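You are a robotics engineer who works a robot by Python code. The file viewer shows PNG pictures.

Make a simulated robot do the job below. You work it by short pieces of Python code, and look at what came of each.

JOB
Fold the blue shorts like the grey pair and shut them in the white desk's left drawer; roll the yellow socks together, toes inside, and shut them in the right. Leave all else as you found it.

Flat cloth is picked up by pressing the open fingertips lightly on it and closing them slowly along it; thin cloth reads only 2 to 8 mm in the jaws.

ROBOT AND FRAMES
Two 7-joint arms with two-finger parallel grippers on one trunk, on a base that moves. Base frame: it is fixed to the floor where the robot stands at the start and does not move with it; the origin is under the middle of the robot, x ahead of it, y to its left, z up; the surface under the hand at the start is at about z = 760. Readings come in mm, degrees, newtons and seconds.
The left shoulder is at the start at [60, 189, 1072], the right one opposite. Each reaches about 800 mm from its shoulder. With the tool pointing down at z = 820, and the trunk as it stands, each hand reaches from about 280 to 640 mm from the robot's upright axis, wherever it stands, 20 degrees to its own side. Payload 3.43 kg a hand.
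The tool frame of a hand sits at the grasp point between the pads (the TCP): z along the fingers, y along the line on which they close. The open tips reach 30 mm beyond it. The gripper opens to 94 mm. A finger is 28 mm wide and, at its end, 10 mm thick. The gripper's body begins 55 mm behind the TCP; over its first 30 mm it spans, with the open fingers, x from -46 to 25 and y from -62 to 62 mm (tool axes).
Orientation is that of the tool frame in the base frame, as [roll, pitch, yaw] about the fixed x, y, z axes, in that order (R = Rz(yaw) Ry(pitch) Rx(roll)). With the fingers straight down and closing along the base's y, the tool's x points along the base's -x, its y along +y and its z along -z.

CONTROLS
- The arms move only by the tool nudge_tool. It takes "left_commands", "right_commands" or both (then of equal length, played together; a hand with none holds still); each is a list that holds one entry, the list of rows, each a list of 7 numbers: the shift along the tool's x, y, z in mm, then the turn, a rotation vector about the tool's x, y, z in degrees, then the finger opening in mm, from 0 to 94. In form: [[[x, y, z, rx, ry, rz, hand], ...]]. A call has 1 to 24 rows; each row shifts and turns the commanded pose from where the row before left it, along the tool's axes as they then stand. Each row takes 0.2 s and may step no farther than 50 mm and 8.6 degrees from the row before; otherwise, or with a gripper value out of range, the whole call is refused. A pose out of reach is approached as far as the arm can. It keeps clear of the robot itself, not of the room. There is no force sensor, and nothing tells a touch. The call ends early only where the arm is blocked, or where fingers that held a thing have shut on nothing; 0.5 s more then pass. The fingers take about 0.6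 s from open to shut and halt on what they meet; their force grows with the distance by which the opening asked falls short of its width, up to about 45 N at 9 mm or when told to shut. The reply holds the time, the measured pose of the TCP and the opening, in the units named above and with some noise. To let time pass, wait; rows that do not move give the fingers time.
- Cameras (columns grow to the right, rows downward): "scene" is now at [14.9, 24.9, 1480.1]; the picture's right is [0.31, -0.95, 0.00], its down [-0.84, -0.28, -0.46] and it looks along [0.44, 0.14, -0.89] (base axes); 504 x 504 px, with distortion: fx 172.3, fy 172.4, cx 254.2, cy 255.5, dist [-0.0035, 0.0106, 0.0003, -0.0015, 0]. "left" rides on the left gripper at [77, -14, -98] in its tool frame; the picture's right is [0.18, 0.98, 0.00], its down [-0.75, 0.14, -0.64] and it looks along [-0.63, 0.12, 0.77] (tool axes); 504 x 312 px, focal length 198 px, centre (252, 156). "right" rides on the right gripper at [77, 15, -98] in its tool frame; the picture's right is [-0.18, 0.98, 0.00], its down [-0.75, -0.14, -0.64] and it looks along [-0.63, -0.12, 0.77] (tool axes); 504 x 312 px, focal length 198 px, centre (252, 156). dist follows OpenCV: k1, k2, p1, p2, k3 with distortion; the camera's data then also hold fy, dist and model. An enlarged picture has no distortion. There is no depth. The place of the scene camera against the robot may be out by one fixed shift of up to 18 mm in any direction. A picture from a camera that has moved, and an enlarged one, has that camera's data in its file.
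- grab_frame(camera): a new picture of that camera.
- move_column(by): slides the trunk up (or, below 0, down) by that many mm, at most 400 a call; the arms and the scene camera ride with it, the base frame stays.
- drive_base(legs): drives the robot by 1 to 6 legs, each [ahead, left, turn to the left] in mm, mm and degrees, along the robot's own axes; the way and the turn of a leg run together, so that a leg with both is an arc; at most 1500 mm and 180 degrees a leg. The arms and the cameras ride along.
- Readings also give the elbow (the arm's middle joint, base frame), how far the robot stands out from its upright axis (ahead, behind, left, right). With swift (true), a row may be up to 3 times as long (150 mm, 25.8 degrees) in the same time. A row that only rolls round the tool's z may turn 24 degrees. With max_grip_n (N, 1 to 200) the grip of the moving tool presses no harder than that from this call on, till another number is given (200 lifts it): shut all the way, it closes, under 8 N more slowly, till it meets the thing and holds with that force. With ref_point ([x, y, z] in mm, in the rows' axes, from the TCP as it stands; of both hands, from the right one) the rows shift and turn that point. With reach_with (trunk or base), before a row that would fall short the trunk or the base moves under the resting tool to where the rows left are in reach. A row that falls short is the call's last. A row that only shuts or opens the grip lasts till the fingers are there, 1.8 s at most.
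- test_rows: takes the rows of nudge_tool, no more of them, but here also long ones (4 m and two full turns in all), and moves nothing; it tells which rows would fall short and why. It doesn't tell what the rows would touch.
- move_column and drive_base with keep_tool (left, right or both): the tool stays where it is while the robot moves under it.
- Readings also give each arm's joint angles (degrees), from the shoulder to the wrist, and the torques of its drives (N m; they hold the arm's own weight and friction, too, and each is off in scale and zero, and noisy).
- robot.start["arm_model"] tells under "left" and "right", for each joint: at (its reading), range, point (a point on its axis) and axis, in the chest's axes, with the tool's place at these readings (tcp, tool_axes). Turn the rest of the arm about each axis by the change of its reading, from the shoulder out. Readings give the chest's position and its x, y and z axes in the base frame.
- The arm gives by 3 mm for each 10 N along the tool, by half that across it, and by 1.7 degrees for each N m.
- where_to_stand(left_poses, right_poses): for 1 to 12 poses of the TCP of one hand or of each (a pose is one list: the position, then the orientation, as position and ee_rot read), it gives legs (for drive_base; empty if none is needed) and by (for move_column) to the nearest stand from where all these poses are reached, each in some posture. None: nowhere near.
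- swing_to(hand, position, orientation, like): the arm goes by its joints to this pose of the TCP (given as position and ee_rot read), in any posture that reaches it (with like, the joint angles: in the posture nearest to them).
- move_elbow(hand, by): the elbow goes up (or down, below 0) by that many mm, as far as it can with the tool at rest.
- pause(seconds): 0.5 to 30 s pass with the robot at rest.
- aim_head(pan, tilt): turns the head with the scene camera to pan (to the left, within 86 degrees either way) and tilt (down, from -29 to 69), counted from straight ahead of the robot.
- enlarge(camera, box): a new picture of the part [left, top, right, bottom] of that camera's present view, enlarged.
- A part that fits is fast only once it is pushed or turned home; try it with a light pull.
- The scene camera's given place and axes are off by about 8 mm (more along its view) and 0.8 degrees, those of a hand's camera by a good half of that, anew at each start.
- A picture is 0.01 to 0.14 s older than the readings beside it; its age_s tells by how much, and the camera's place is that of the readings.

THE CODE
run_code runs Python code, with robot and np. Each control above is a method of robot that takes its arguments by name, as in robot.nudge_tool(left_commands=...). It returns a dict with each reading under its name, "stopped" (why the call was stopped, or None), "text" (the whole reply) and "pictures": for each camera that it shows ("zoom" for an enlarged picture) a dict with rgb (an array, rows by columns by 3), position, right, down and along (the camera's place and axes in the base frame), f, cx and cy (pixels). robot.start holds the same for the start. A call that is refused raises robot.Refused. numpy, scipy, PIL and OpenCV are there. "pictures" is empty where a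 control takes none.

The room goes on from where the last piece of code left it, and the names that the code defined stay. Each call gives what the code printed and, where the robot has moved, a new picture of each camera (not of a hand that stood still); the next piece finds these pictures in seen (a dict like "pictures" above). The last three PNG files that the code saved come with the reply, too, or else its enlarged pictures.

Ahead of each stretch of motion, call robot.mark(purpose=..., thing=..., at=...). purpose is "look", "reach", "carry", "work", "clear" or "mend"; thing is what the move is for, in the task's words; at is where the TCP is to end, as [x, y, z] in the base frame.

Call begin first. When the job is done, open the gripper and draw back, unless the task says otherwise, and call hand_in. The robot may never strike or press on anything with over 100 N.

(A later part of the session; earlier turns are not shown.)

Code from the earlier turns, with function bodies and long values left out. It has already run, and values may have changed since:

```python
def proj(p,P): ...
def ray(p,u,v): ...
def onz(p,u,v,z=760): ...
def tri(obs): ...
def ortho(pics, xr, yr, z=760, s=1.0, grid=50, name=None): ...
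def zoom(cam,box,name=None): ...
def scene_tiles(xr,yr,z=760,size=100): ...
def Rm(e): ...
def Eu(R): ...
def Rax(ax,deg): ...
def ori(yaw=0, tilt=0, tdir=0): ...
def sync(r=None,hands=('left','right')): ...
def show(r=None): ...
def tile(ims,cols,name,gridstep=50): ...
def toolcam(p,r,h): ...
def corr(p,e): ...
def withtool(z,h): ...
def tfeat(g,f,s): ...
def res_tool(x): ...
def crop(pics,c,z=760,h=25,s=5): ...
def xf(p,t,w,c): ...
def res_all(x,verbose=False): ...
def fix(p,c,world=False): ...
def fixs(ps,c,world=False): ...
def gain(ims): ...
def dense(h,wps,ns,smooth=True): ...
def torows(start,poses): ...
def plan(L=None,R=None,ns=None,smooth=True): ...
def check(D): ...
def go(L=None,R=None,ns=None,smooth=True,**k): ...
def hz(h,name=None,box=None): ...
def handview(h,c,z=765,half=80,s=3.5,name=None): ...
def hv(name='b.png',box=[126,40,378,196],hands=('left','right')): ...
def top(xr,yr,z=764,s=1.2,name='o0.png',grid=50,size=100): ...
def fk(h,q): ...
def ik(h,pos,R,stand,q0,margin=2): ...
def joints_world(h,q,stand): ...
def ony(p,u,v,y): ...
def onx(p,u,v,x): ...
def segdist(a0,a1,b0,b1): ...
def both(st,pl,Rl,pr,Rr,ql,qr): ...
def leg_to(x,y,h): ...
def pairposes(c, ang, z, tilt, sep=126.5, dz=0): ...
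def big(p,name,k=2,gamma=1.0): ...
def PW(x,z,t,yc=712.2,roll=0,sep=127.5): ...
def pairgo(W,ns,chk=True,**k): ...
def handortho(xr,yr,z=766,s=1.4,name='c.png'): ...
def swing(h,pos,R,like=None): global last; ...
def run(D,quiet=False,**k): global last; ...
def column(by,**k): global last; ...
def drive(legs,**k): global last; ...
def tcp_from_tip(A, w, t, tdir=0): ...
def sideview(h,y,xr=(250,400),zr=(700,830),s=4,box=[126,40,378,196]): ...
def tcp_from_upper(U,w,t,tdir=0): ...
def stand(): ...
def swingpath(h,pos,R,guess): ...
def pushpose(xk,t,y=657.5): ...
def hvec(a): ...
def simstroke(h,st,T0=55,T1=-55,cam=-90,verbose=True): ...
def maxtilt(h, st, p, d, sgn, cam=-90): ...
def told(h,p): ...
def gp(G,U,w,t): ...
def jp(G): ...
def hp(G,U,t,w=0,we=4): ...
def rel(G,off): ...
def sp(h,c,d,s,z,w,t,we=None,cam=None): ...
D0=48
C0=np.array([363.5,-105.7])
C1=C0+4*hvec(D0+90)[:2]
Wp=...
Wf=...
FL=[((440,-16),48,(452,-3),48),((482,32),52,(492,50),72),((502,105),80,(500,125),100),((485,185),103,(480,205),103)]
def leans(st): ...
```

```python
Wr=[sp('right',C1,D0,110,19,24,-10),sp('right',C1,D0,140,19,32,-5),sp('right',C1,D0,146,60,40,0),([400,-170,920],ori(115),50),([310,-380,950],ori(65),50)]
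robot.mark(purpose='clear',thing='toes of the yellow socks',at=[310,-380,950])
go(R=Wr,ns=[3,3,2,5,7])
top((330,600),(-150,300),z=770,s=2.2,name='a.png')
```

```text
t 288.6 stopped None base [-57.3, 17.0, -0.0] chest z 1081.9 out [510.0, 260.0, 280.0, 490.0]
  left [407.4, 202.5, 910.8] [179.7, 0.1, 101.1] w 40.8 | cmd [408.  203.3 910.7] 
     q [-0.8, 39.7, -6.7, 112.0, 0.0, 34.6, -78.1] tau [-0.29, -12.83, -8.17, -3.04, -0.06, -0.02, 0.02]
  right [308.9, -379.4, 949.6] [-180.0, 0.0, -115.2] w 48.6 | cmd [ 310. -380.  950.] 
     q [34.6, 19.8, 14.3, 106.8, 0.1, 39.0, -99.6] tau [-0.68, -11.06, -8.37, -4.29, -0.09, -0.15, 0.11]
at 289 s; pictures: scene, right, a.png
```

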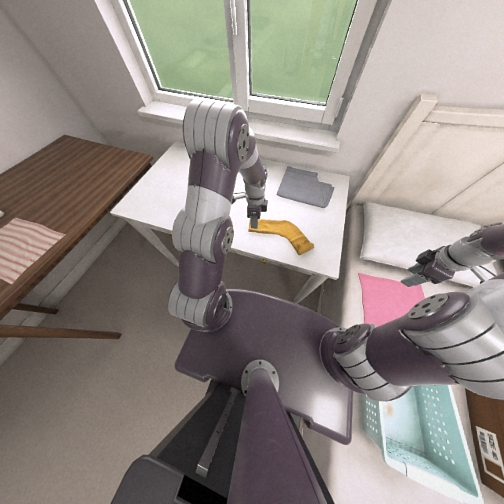

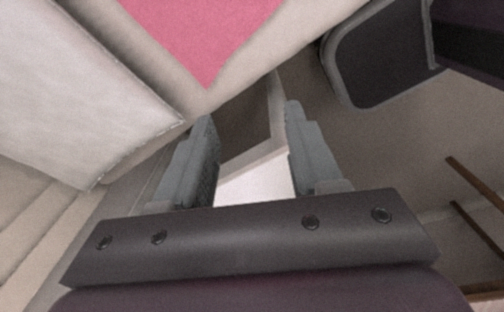

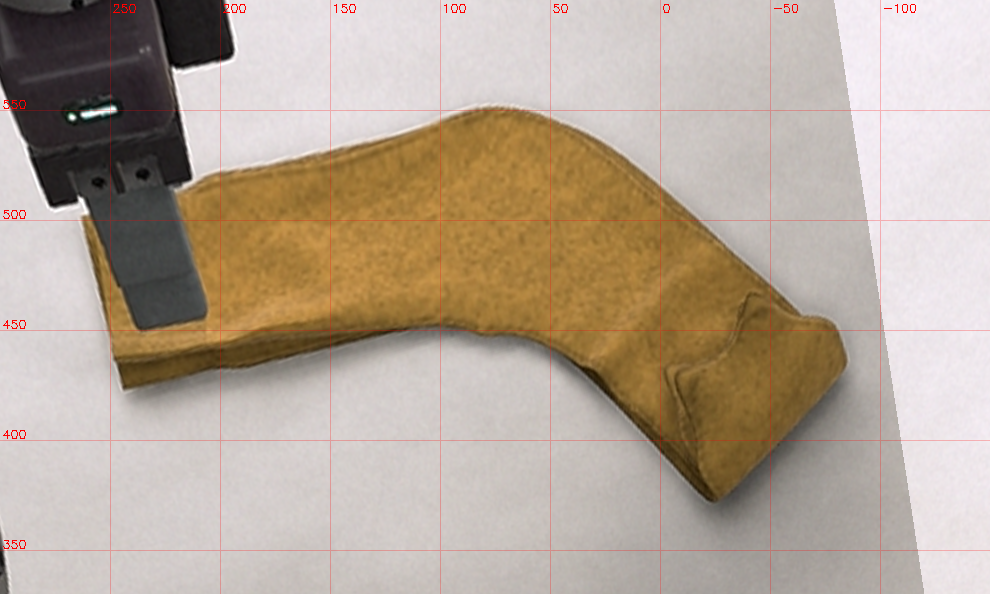

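```python
C2=np.array([403.5,-54.5]);D2=47
A0=sp('left',C2,D2,37,42,54,11)
robot.mark(purpose='reach',thing='yellow socks',at=[float(v) for v in A0[0]])
drive([[105,20,0]])
go(L=[([470,80,900],ori(-58,5,47),48),A0],ns=[5,6])
hv('b.png',hands=('left',),box=[126,20,378,176]);img,ps=handview('left',(425,-35),z=772,half=80,s=4,name='a.png')
```

```text
t 290.4 stopped None base [49.9, 41.3, 0.2] chest z 1082.0 out [510.0, 260.0, 280.0, 490.0]
  left [510.6, 222.4, 912.0] [179.8, 0.0, 101.1] w 40.8 | cmd [510.6 222.4 912. ] 
     q [-0.8, 39.7, -6.8, 112.0, 0.0, 34.9, -78.0] tau [-0.29, -11.96, -8.24, -3.75, -0.04, 0.06, -0.02]
  right [412.4, -359.0, 950.2] [180.0, 0.0, -115.1] w 48.6 | cmd [ 412.4 -359.   950.2] 
     q [34.6, 19.7, 14.3, 106.9, -0.1, 39.0, -99.5] tau [-0.55, -10.25, -8.42, -4.94, -0.01, -0.02, 0.06]
t 293.6 stopped None base [49.8, 41.3, 0.2] chest z 1081.9 out [420.0, 260.0, 280.0, 490.0]
  left [411.1, -47.6, 825.7] [169.1, -0.3, 137.1] w 52.7 | cmd [409.8 -48.4 826.2] 
     q [-47.8, 49.5, 1.3, 104.4, -23.7, 27.9, 26.2] tau [0.02, -14.09, -8.15, -2.32, -0.13, 0.06, 0.02]
  right [413.0, -359.7, 949.5] [180.0, 0.0, -115.1] w 48.6 | cmd [ 412.4 -359.   950.2] 
     q [34.5, 19.8, 14.3, 106.8, -0.1, 39.0, -99.3] tau [-0.38, -10.65, -8.42, -3.87, -0.07, -0.07, 0.12]
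at 294 s; pictures: scene, right, left, b.png, a.png
```

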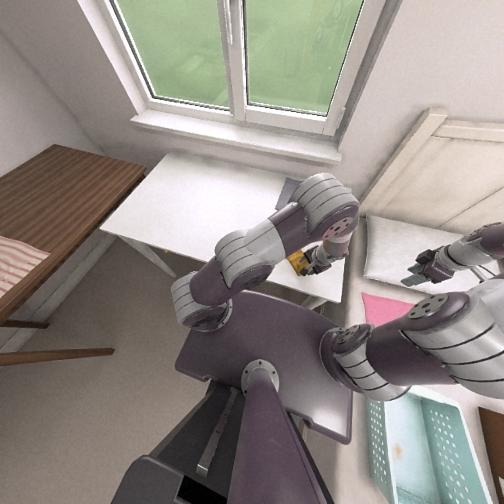

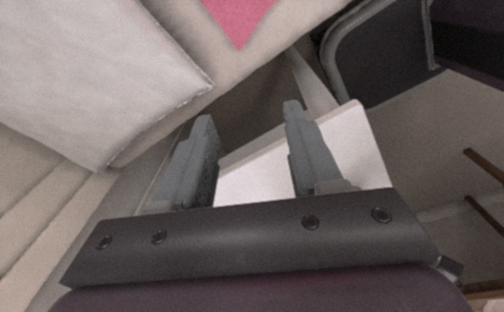

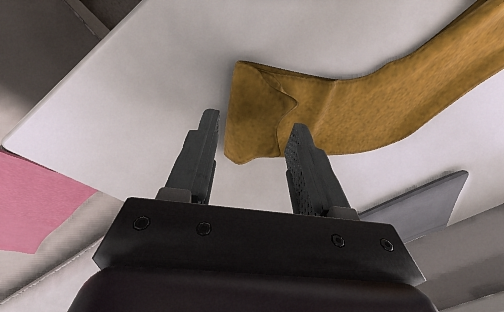

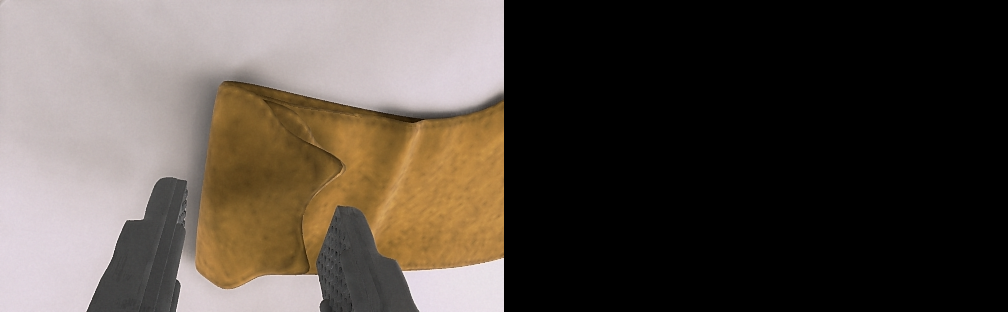

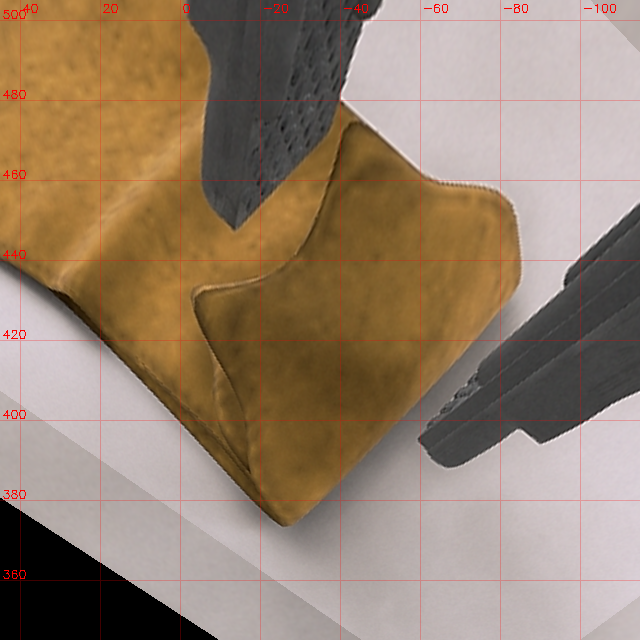

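```python
Wp=[sp('left',C2,D2,33,10.6,54,10.5),sp('left',C2,D2,33,10.6,36,14.5),sp('left',C2,D2,33,10.8,24,20)]
robot.mark(purpose='work',thing='yellow socks',at=[float(v) for v in Wp[-1][0]])
go(L=Wp,ns=[3,4,4],max_grip_n=12)
hv('b.png',hands=('left',),box=[156,40,348,160])
```

```text
t 296.5 stopped None base [49.9, 41.3, 0.2] chest z 1081.9 out [420.0, 260.0, 280.0, 490.0]
  left [414.4, -42.9, 795.9] [160.1, 0.2, 136.9] w 23.1 | cmd [414.3 -43.5 794.8] 
     q [-51.2, 53.6, 5.2, 100.1, -41.5, 30.5, 46.1] tau [0.66, -12.84, -7.5, -2.54, -0.5, 0.04, 0.11]
  right [412.7, -359.5, 949.8] [180.0, 0.0, -115.1] w 48.6 | cmd [ 412.4 -359.   950.2] 
     q [34.4, 19.8, 14.3, 106.8, -0.2, 39.0, -99.3] tau [-0.38, -10.65, -8.51, -4.2, -0.02, -0.07, 0.06]
at 296 s; pictures: scene, left, b.png
```

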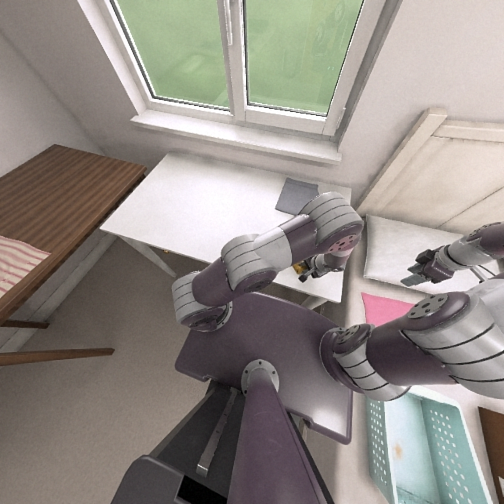

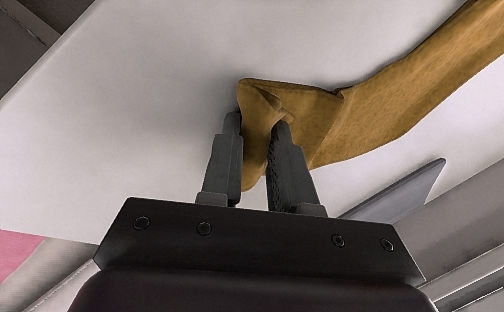

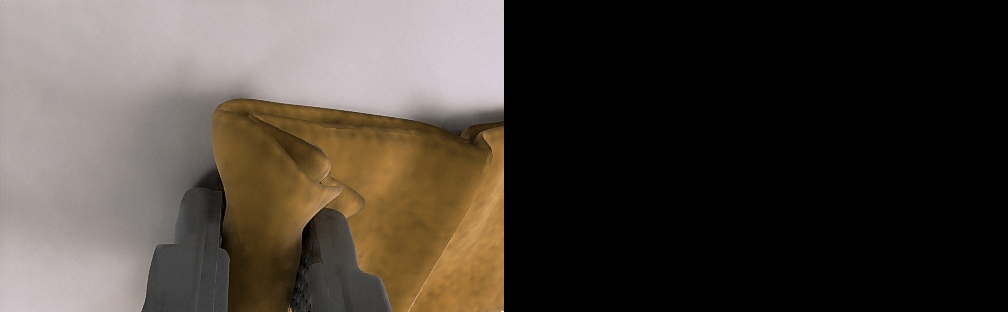

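```python
p=zoom('left',[190,60,360,200]);big(p,'a.png',2,0.7)
p=zoom('scene',[275,235,335,295]);big(p,'b.png',2,0.8)
```

```text
at 296 s; pictures: a.png, b.png
```

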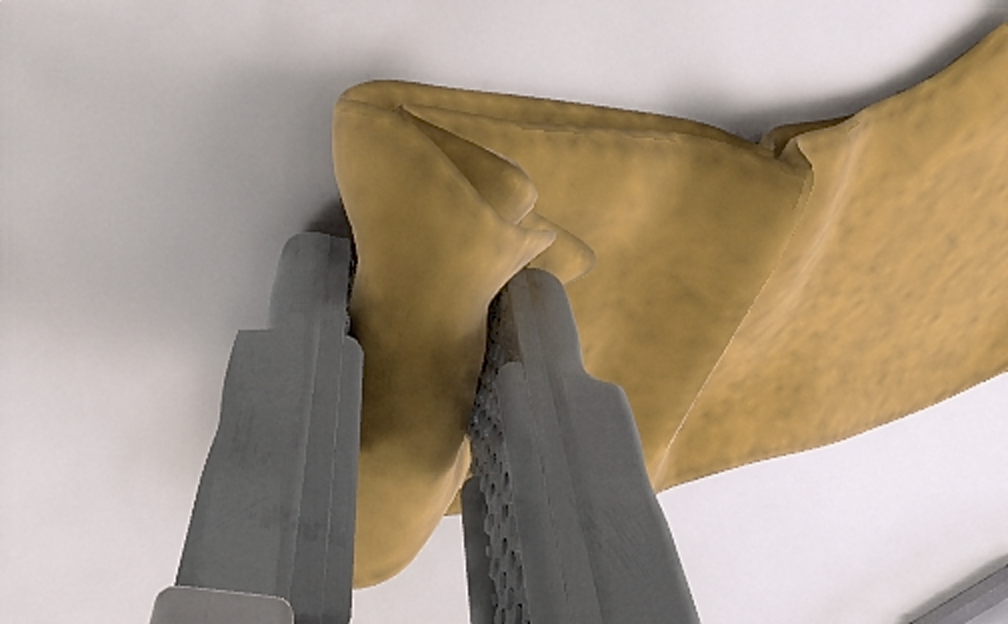

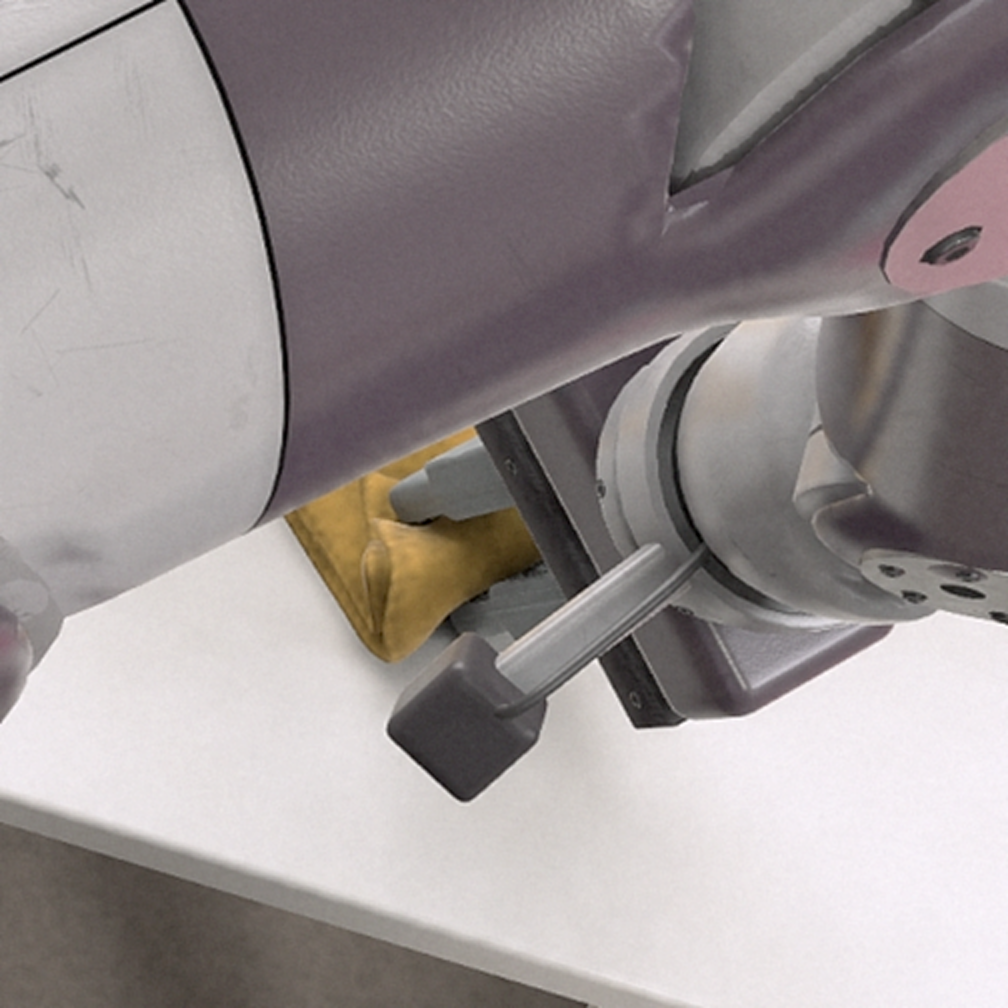

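```python
Wp=[sp('left',C2,D2,28,10.6,0,24,we=14),sp('left',C2,D2,27,10.6,0,26,we=12)]
robot.mark(purpose='work',thing='yellow socks',at=[float(v) for v in Wp[-1][0]])
go(L=Wp,ns=[3,3],max_grip_n=12)
p=zoom('left',[190,60,360,200]);big(p,'a.png',1.5,0.7)
go(L=[sp('left',C2,D2,21,26,0,14,we=12)],ns=[3])
p=zoom('left',[190,60,360,200]);big(p,'b.png',1.5,0.7)
p=zoom('scene',[275,235,335,295]);big(p,'c.png',1.5,0.8)
```

```text
t 298.0 stopped None base [49.9, 41.3, 0.2] chest z 1082.0 out [420.0, 260.0, 280.0, 490.0]
  left [413.7, -44.6, 795.3] [154.2, 0.0, 137.0] w 6.8 | cmd [412.3 -45.7 794.8] 
     q [-54.1, 55.0, 5.8, 97.9, -46.6, 36.0, 52.9] tau [-0.38, -14.34, -8.13, -1.9, -0.24, 0.28, 0.01]
  right [413.0, -359.7, 949.6] [180.0, -0.1, -115.1] w 48.6 | cmd [ 412.4 -359.   950.2] 
     q [34.4, 19.8, 14.3, 106.8, -0.1, 39.0, -99.3] tau [-0.31, -10.72, -8.41, -4.22, -0.05, -0.04, 0.05]
t 298.9 stopped None base [49.8, 41.3, 0.2] chest z 1082.0 out [420.0, 260.0, 280.0, 490.0]
  left [413.2, -45.1, 814.0] [166.1, 0.0, 136.8] w 6.8 | cmd [411.9 -46.1 813.5] 
     q [-48.8, 50.4, 3.6, 102.7, -30.6, 28.0, 33.5] tau [0.44, -12.99, -8.43, -2.83, -0.05, 0.22, -0.01]
  right [413.0, -359.6, 949.7] [180.0, 0.0, -115.1] w 48.6 | cmd [ 412.4 -359.   950.2] 
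     q [34.5, 19.8, 14.3, 106.8, -0.1, 39.0, -99.4] tau [-0.02, -10.53, -8.24, -4.57, -0.01, -0.08, 0.08]
at 299 s; pictures: scene, left, a.png, b.png, c.png
```

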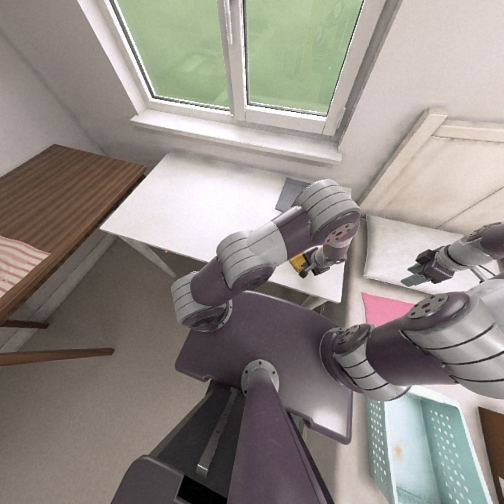

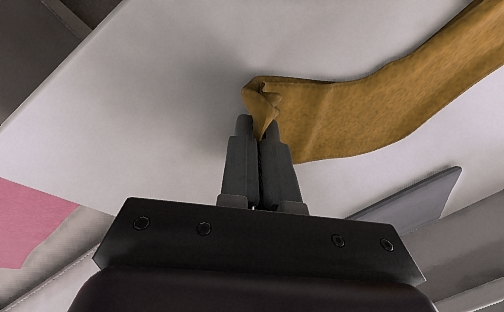

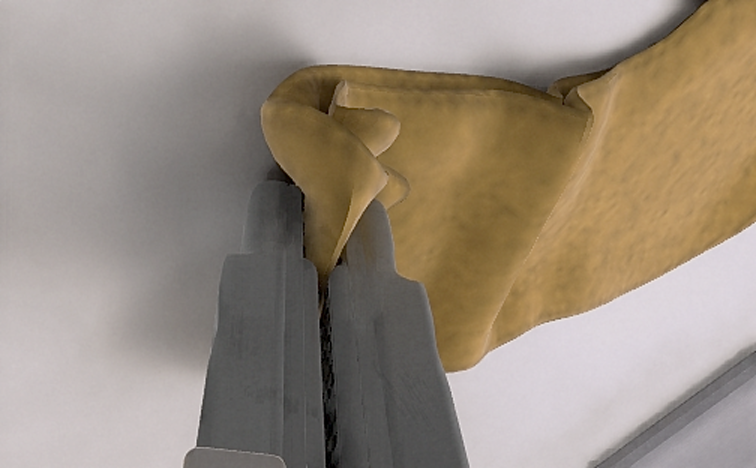

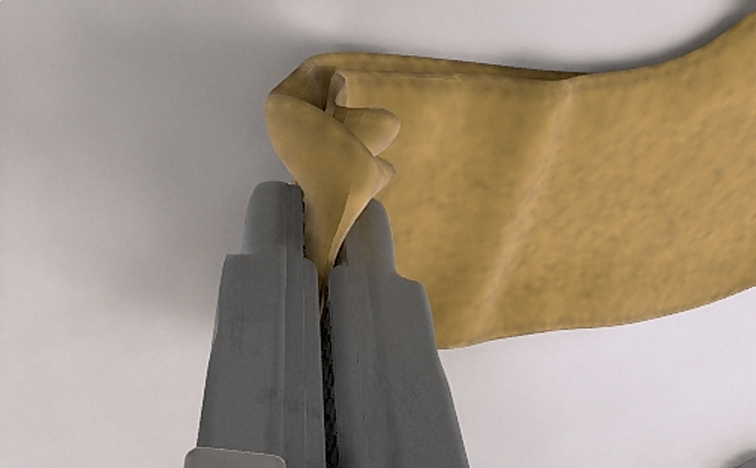

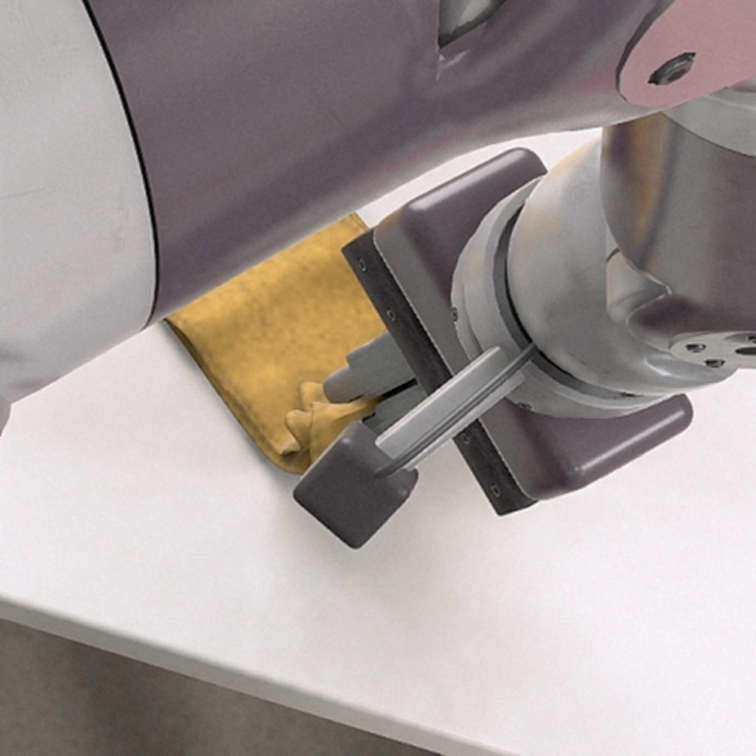

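```python
Wf=[sp('left',C2,D2,31,38,0,-8,we=7),sp('left',C2,D2,50,31,0,-27,we=7),sp('left',C2,D2,60,20,0,-35,we=7)]
robot.mark(purpose='work',thing='yellow socks',at=[float(v) for v in Wf[-1][0]])
go(L=Wf,ns=[3,3,3])
p=zoom('left',[170,50,340,190]);big(p,'b.png',1.6,0.7)
p=zoom('scene',[275,225,335,285]);big(p,'c.png',1.5,0.8)
```

```text
t 301.2 stopped None base [49.9, 41.3, 0.2] chest z 1082.0 out [540.0, 260.0, 270.0, 490.0]
  left [458.4, 3.3, 807.1] [-145.2, 0.0, 136.8] w 6.5 | cmd [457.2   2.5 806.5] 
     q [-18.0, 61.0, 1.7, 90.1, 41.3, 51.6, -58.3] tau [-0.25, -14.16, -8.5, -2.65, 0.29, 0.53, 0.02]
  right [412.9, -359.7, 949.6] [180.0, 0.0, -115.1] w 48.6 | cmd [ 412.4 -359.   950.2] 
     q [34.6, 19.7, 14.3, 106.9, -0.1, 39.0, -99.5] tau [-0.13, -10.77, -8.23, -4.22, -0.03, -0.05, 0.09]
at 301 s; pictures: scene, left, b.png, c.png
```

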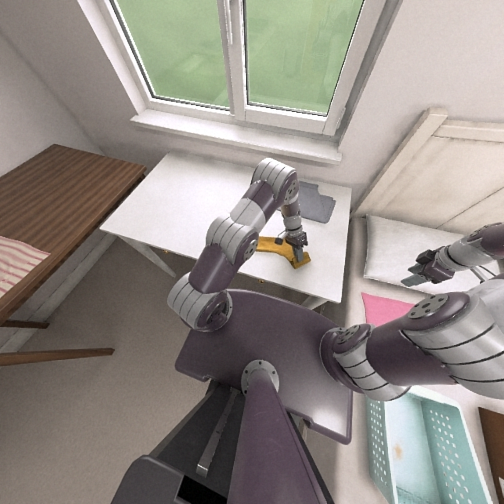

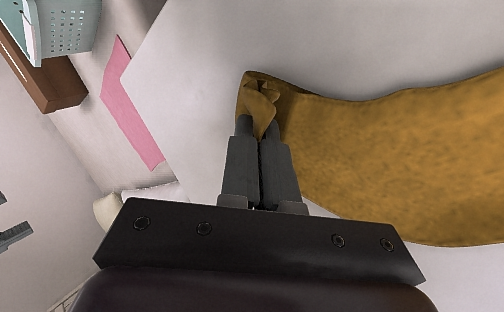

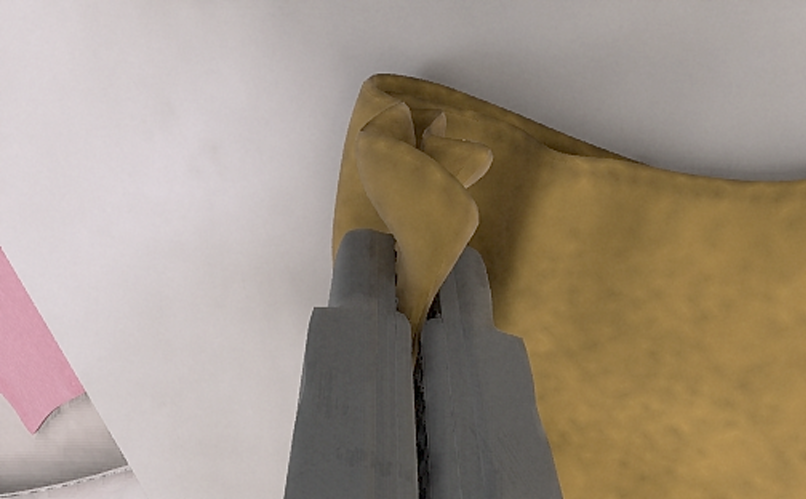

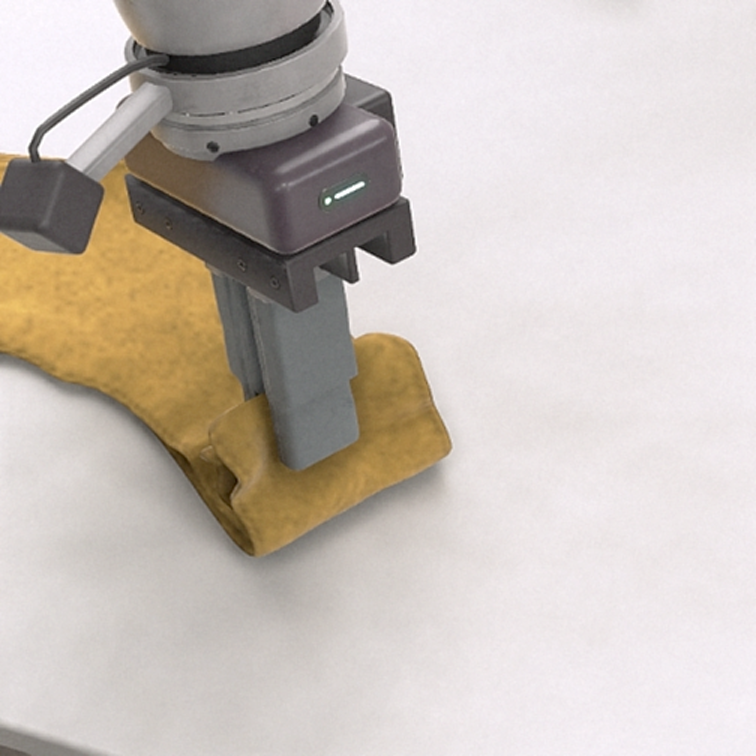

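```python
Wr=[sp('left',C2,D2,78,18,24,-22),sp('left',C2,D2,106,19,34,-12),sp('left',C2,D2,108,52,42,0),sp('left',C2,D2,64,58,46,22)]
robot.mark(purpose='work',thing='yellow socks',at=[float(v) for v in Wr[-1][0]])
go(L=Wr,ns=[3,3,2,4])
p=zoom('left',[170,40,360,200]);big(p,'b.png',1.6,0.7);img,ps=handview('left',(450,0),z=775,half=80,s=4,name='a.png')
p=zoom('scene',[275,225,335,285]);big(p,'c.png',1.2,0.8)
```

```text
t 304.1 stopped None base [49.9, 41.3, 0.2] chest z 1082.2 out [420.0, 260.0, 280.0, 490.0]
  left [428.6, -27.8, 837.7] [157.9, 0.1, 136.8] w 46.2 | cmd [427.9 -28.9 837.1] 
     q [-49.4, 47.1, 5.7, 102.2, -41.3, 34.5, 42.7] tau [0.14, -13.33, -8.44, -2.4, -0.13, 0.26, -0.01]
  right [412.9, -359.8, 949.6] [180.0, -0.1, -115.1] w 48.6 | cmd [ 412.4 -359.   950.2] 
     q [34.4, 19.8, 14.3, 106.8, -0.2, 39.0, -99.3] tau [-0.94, -10.77, -8.19, -4.36, 0.04, -0.06, 0.14]
at 304 s; pictures: scene, left, b.png, a.png, c.png
```

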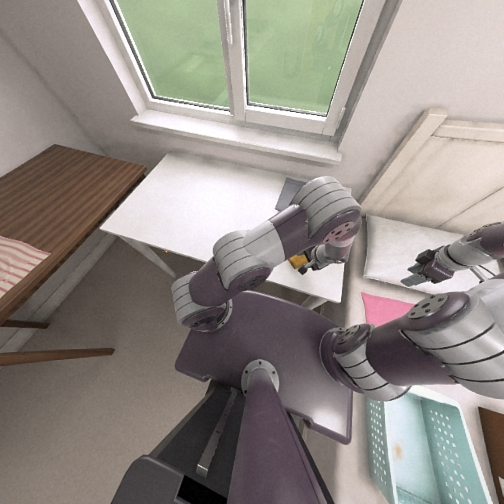

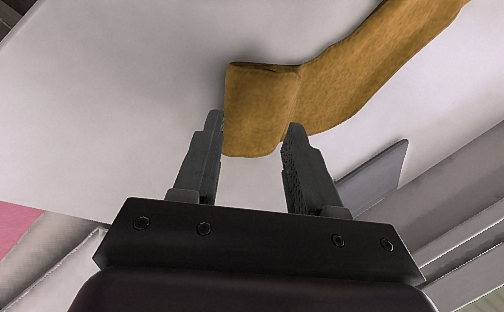

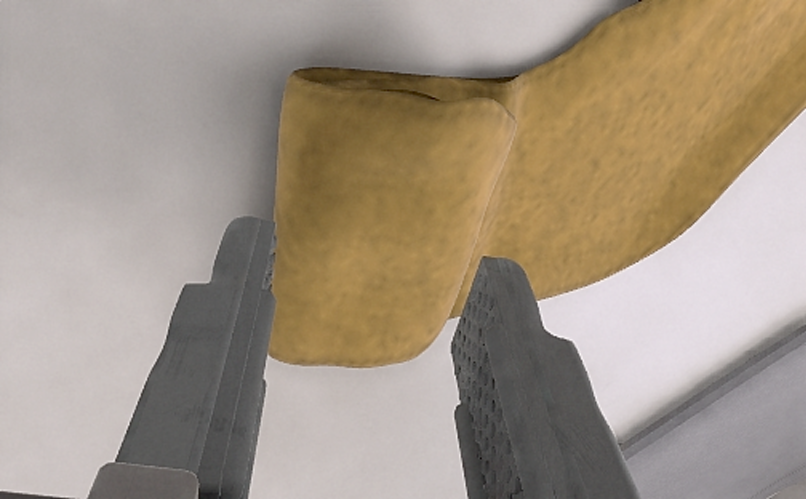

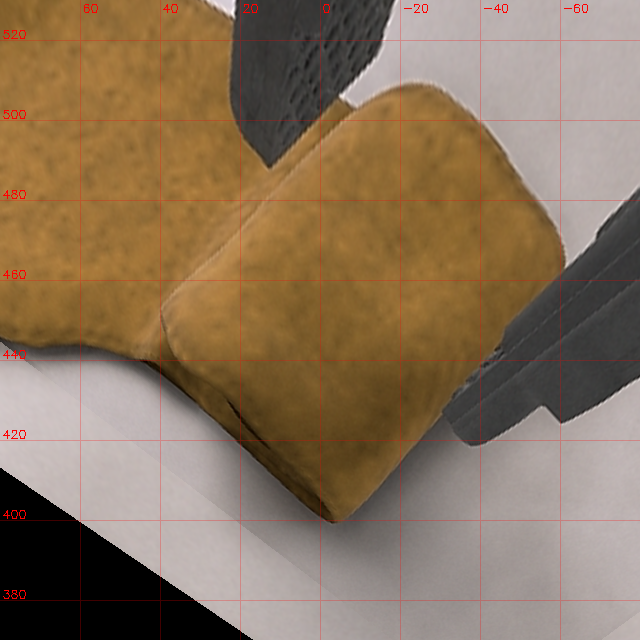

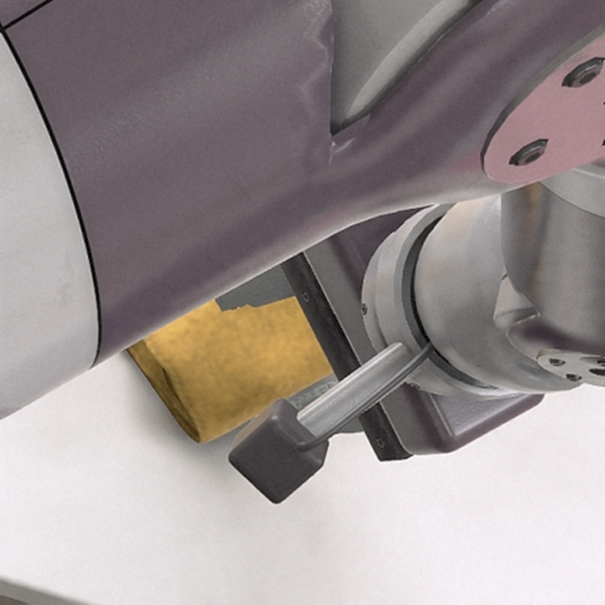

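```python
C3=np.array([428,-34.6]);D3=47
Wp=[sp('left',C3,D3,28,34,46,18),sp('left',C3,D3,28,15,44,16.5),sp('left',C3,D3,28,15,24,25),sp('left',C3,D3,26,15,0,27,we=13),sp('left',C3,D3,24,15.5,0,27,we=9)]
robot.mark(purpose='work',thing='yellow socks',at=[float(v) for v in Wp[-1][0]])
go(L=Wp,ns=[2,2,4,3,3],max_grip_n=12)
p=zoom('left',[170,40,360,200]);big(p,'a.png',1.5,0.7)
go(L=[sp('left',C3,D3,30,38,0,12,we=9)],ns=[3])
p=zoom('left',[170,40,360,200]);big(p,'b.png',1.5,0.7)
p=zoom('scene',[275,225,335,285]);big(p,'c.png',1.2,0.8)
```

```text
t 307.5 stopped None base [49.9, 41.3, 0.2] chest z 1082.2 out [420.0, 260.0, 280.0, 490.0]
  left [437.0, -26.4, 800.3] [153.2, -0.1, 137.0] w 5.8 | cmd [435.3 -27.3 800.1] 
     q [-50.5, 53.2, 8.5, 96.3, -48.9, 36.4, 51.2] tau [0.15, -13.58, -8.24, -2.26, -0.2, 0.44, 0.0]
  right [412.9, -359.6, 949.7] [180.0, -0.1, -115.1] w 48.6 | cmd [ 412.4 -359.   950.2] 
     q [34.5, 19.8, 14.3, 106.8, -0.1, 39.0, -99.3] tau [-0.29, -10.54, -8.4, -4.41, -0.05, -0.07, 0.04]
t 308.8 stopped None base [49.9, 41.3, 0.2] chest z 1081.9 out [440.0, 260.0, 280.0, 490.0]
  left [444.9, -16.3, 826.0] [167.8, -0.1, 136.8] w 6.5 | cmd [444.2 -17.8 826.3] 
     q [-42.0, 48.0, 4.7, 102.0, -27.0, 27.6, 23.1] tau [-0.26, -13.21, -8.47, -2.86, -0.14, 0.19, 0.06]
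  right [413.1, -359.4, 949.6] [180.0, -0.1, -115.1] w 48.6 | cmd [ 412.4 -359.   950.2] 
     q [34.5, 19.8, 14.3, 106.8, -0.1, 39.0, -99.4] tau [0.35, -10.93, -8.46, -4.33, -0.09, -0.01, 0.03]
at 309 s; pictures: scene, left, a.png, b.png, c.png
```

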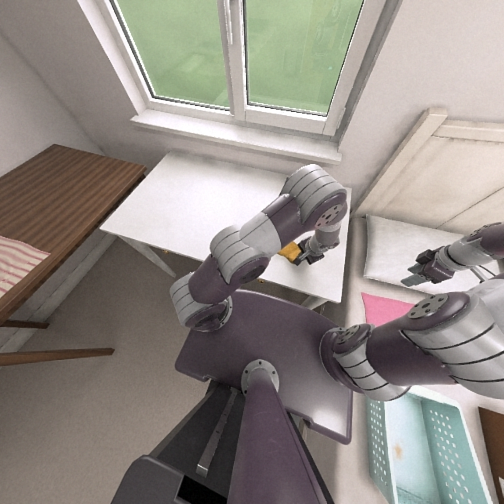

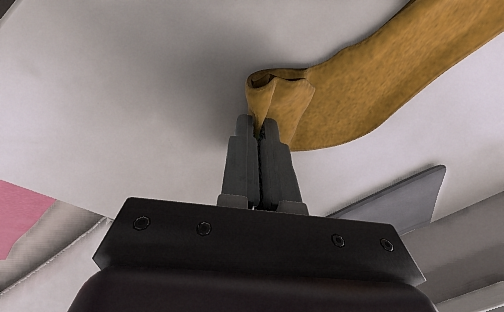

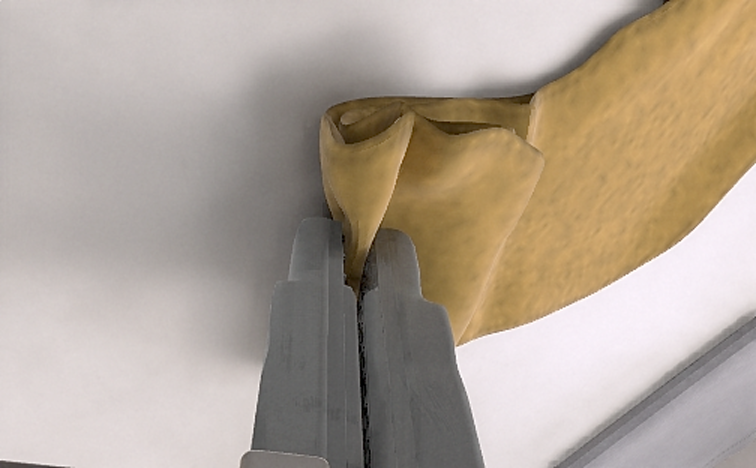

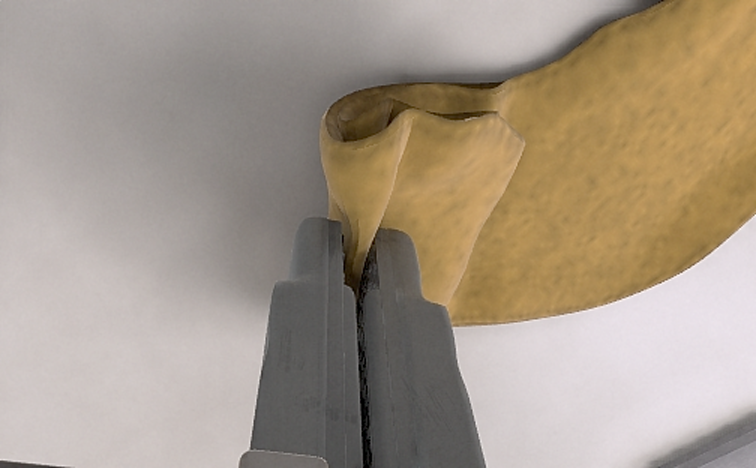

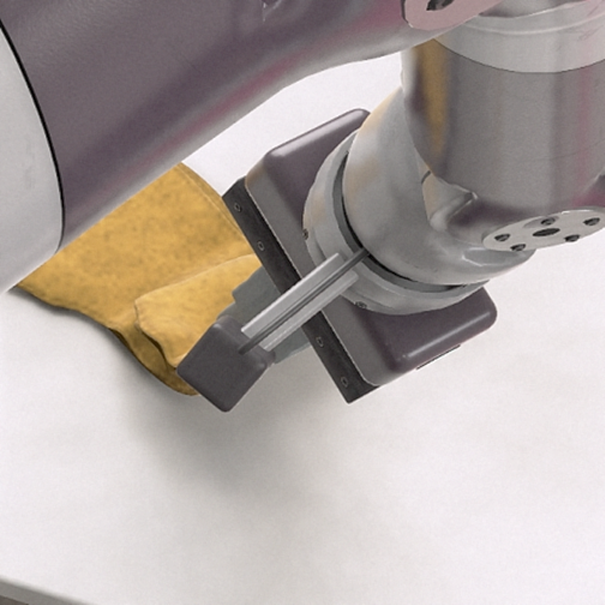

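```python
def up(x,y,z,t,d,w=0,we=7,h='left'): return sp(h,np.array([x,y],float),d,0,z,w,t,we=we if w==0 else w)
Wf=[up(467,9,47,-5,53),up(484,40,42,-22,61)]
robot.mark(purpose='work',thing='yellow socks',at=[float(v) for v in up(497,75,24,-38,70)[0]])
go(L=Wf,ns=[3,3])
p=zoom('left',[170,20,360,180]);big(p,'a.png',1.5,0.7)
p=zoom('scene',[265,220,325,280]);big(p,'c.png',1.4,0.8)
```

```text
t 311.1 stopped None base [49.9, 41.3, 0.2] chest z 1081.9 out [530.0, 260.0, 270.0, 490.0]
  left [491.4, 51.3, 830.0] [-158.1, 0.0, 151.2] w 6.1 | cmd [490.9  49.6 831. ] 
     q [-14.7, 51.6, 3.4, 96.9, 35.0, 39.0, -43.7] tau [-0.12, -14.64, -8.56, -2.46, 0.17, 0.27, 0.09]
  right [413.0, -359.6, 949.5] [180.0, 0.0, -115.1] w 48.6 | cmd [ 412.4 -359.   950.2] 
     q [34.6, 19.8, 14.3, 106.8, -0.1, 39.0, -99.5] tau [-0.53, -10.67, -8.01, -4.37, -0.01, -0.03, 0.0]
at 311 s; pictures: scene, left, a.png, c.png
```

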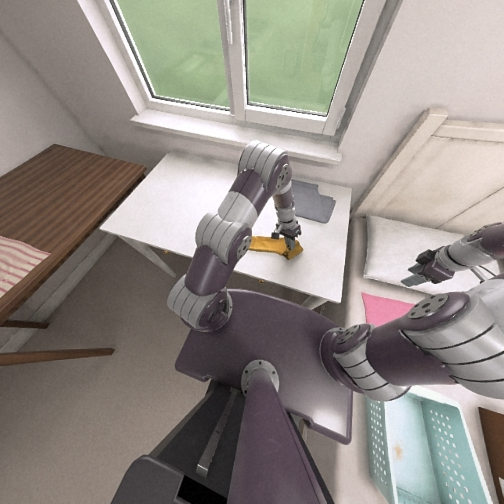

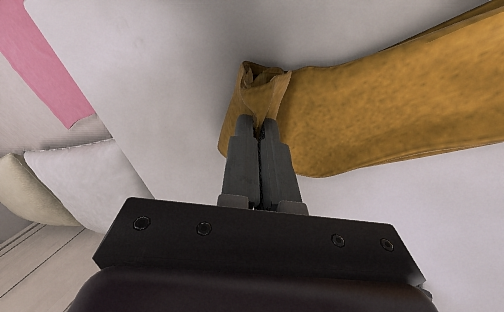

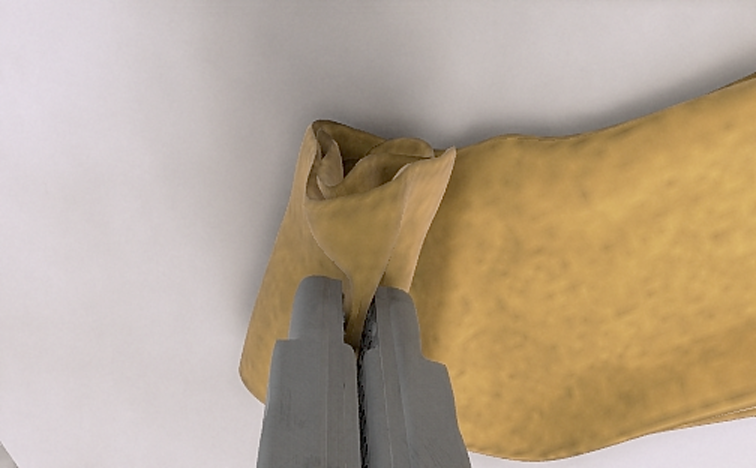

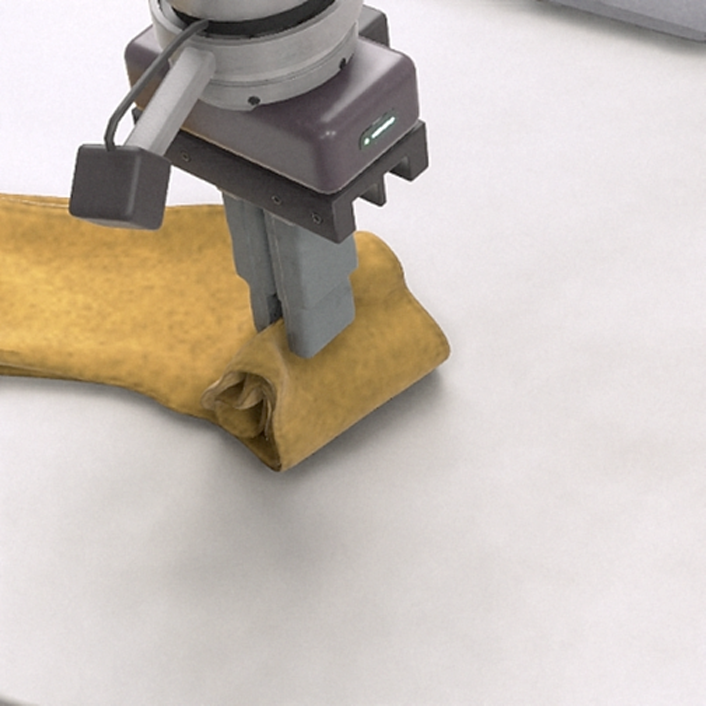

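```python
p=zoom('left',[225,45,309,113]);big(p,'a.png',1.5,0.6)
go(L=[up(494,67,31,-34,68),up(497,77,25,-38,71)],ns=[3,2])
p=zoom('left',[170,20,360,180]);big(p,'b.png',1.5,0.7)
p=zoom('scene',[260,220,315,275]);big(p,'c.png',1.5,0.8)
```

```text
t 312.7 stopped None base [49.8, 41.3, 0.2] chest z 1081.9 out [550.0, 260.0, 260.0, 490.0]
  left [506.1, 95.8, 809.9] [-142.2, 0.0, 161.1] w 6.1 | cmd [505.1  94.5 810.7] 
     q [-1.7, 58.3, 5.7, 91.5, 50.0, 49.9, -58.9] tau [-0.59, -14.95, -8.64, -2.45, 0.23, 0.6, 0.1]
  right [413.0, -359.4, 949.7] [180.0, -0.1, -115.1] w 48.6 | cmd [ 412.4 -359.   950.2] 
     q [34.6, 19.7, 14.3, 106.9, -0.1, 39.0, -99.5] tau [-0.39, -10.49, -8.19, -4.12, -0.05, -0.04, 0.13]
at 313 s; pictures: scene, left, a.png, b.png, c.png
```

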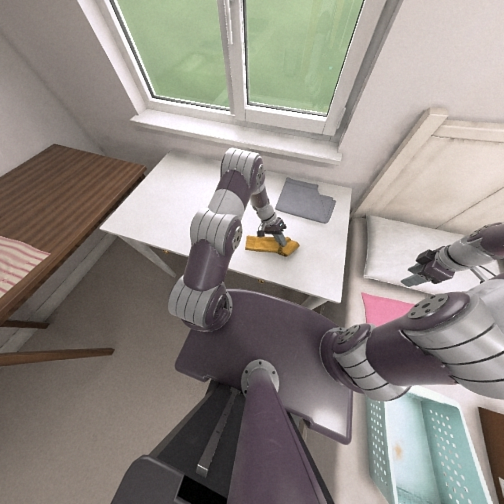

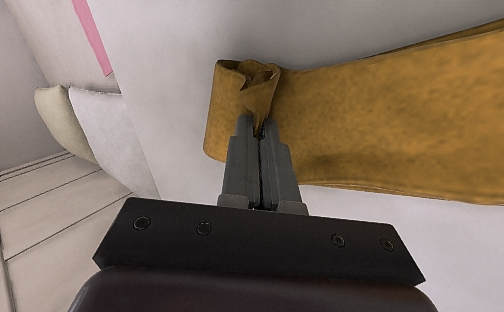

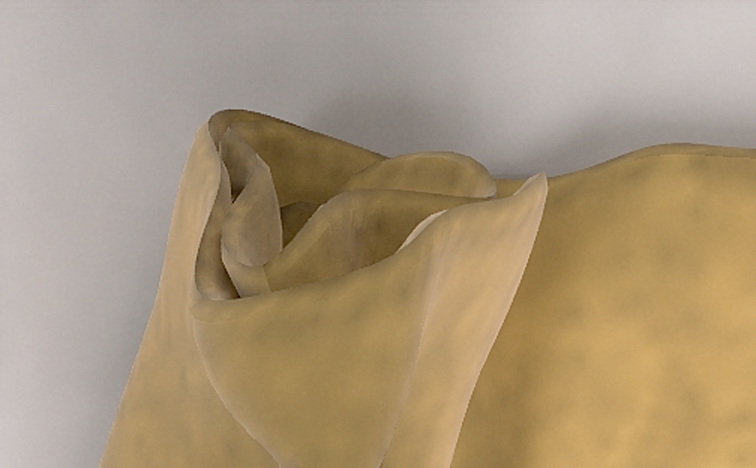

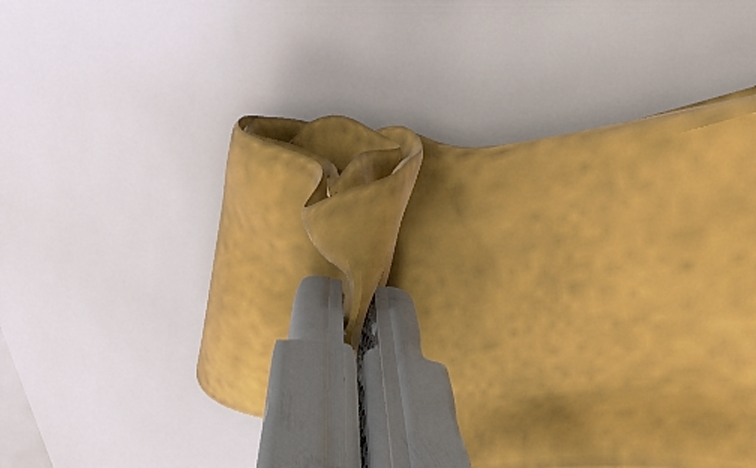

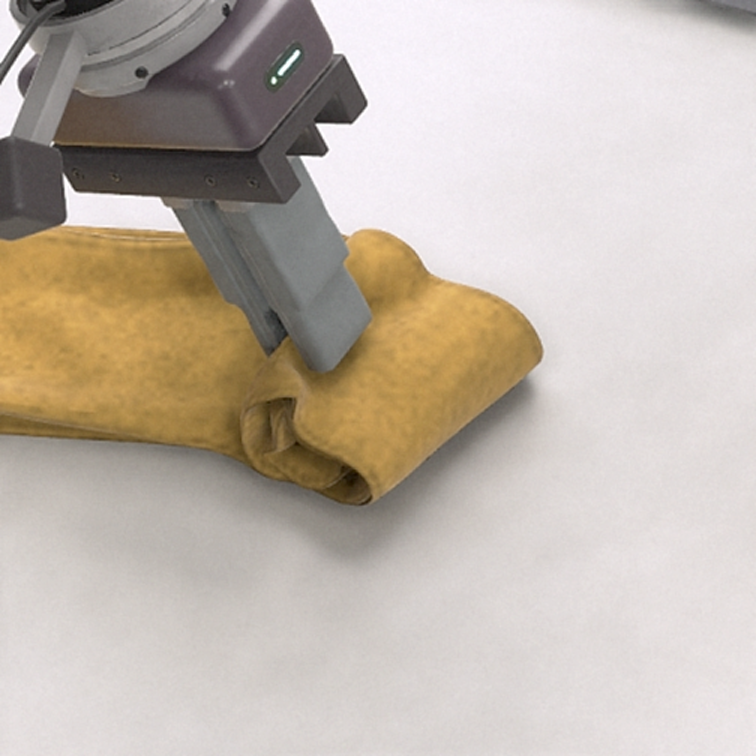

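```python
P=np.array([497.,77])
Wr=[sp('left',P,71,18,22,24,-24),sp('left',P,71,44,24,34,-12),sp('left',P,70,44,60,44,0),up(494,52,66,18,64,w=48)]
robot.mark(purpose='work',thing='yellow socks',at=[float(v) for v in Wr[-1][0]])
go(L=Wr,ns=[3,3,2,4])
p=zoom('left',[170,30,370,200]);big(p,'b.png',1.6,0.7);img,ps=handview('left',(490,70),z=778,half=90,s=3.6,name='a.png')
p=zoom('scene',[255,220,315,280]);big(p,'c.png',1.2,0.8)
```

```text
t 315.6 stopped None base [49.9, 41.3, 0.2] chest z 1081.9 out [470.0, 260.0, 280.0, 490.0]
  left [483.4, 27.3, 846.6] [161.9, 0.0, 153.9] w 47.3 | cmd [482.9  25.8 847. ] 
     q [-36.7, 48.4, 3.5, 97.9, -30.0, 37.6, 35.9] tau [-0.19, -14.18, -9.0, -3.43, -0.28, 0.31, 0.04]
  right [413.3, -358.9, 949.7] [180.0, -0.1, -115.1] w 48.6 | cmd [ 412.4 -359.   950.2] 
     q [34.5, 19.7, 14.3, 106.9, -0.1, 39.0, -99.3] tau [0.11, -10.54, -8.46, -4.28, 0.0, -0.03, -0.01]
at 316 s; pictures: scene, left, b.png, a.png, c.png
```

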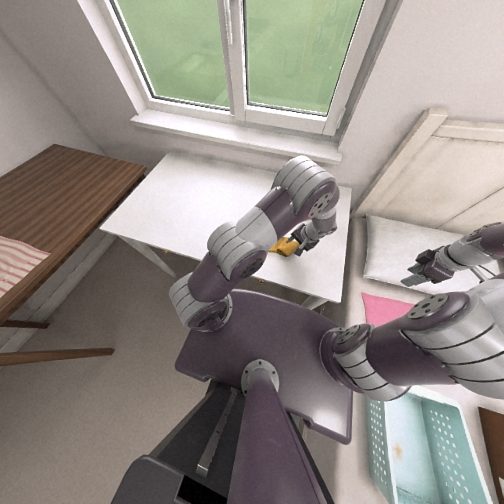

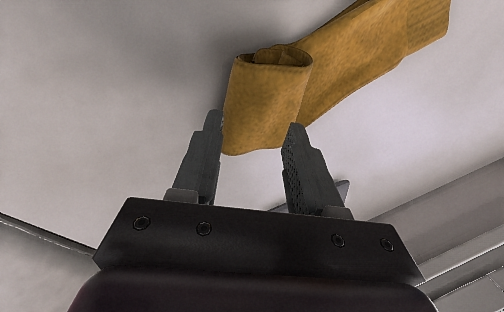

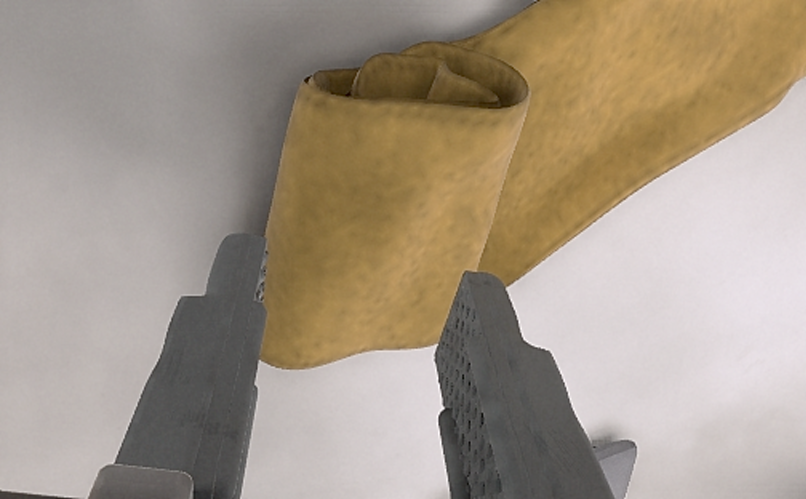

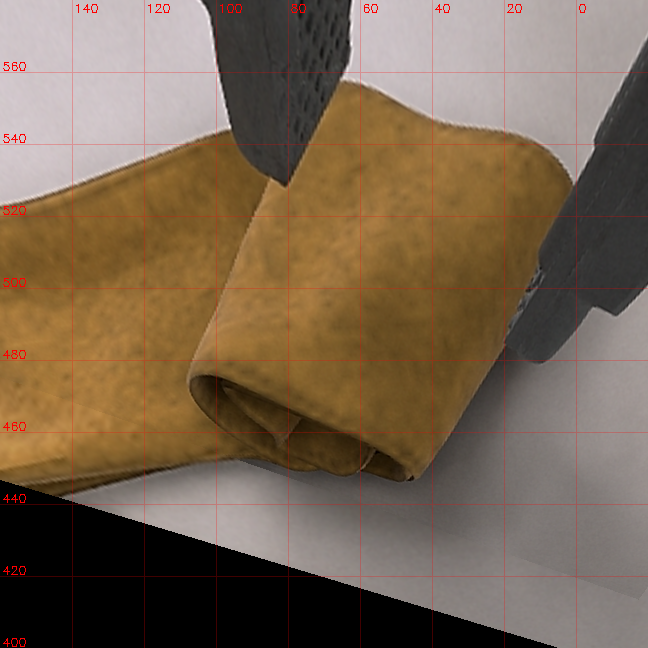

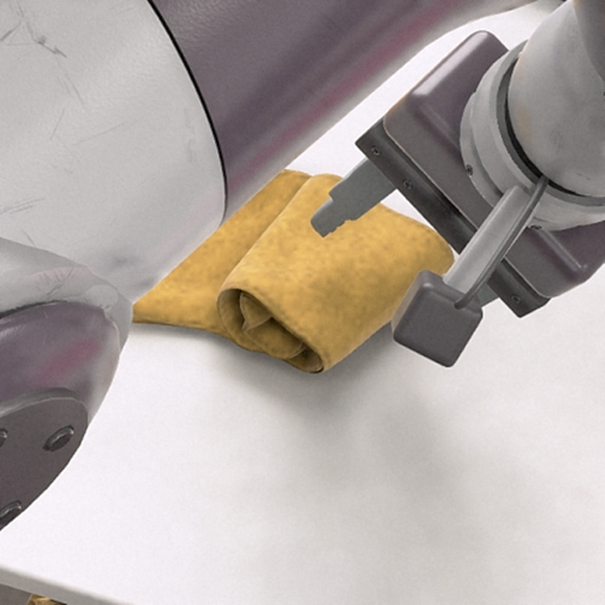

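```python
p=zoom('left',[230,35,320,91]);big(p,'a.png',2,0.55)
p=zoom('scene',[268,238,298,268]);big(p,'b.png',1.6,0.6)
```

```text
at 316 s; pictures: a.png, b.png
```

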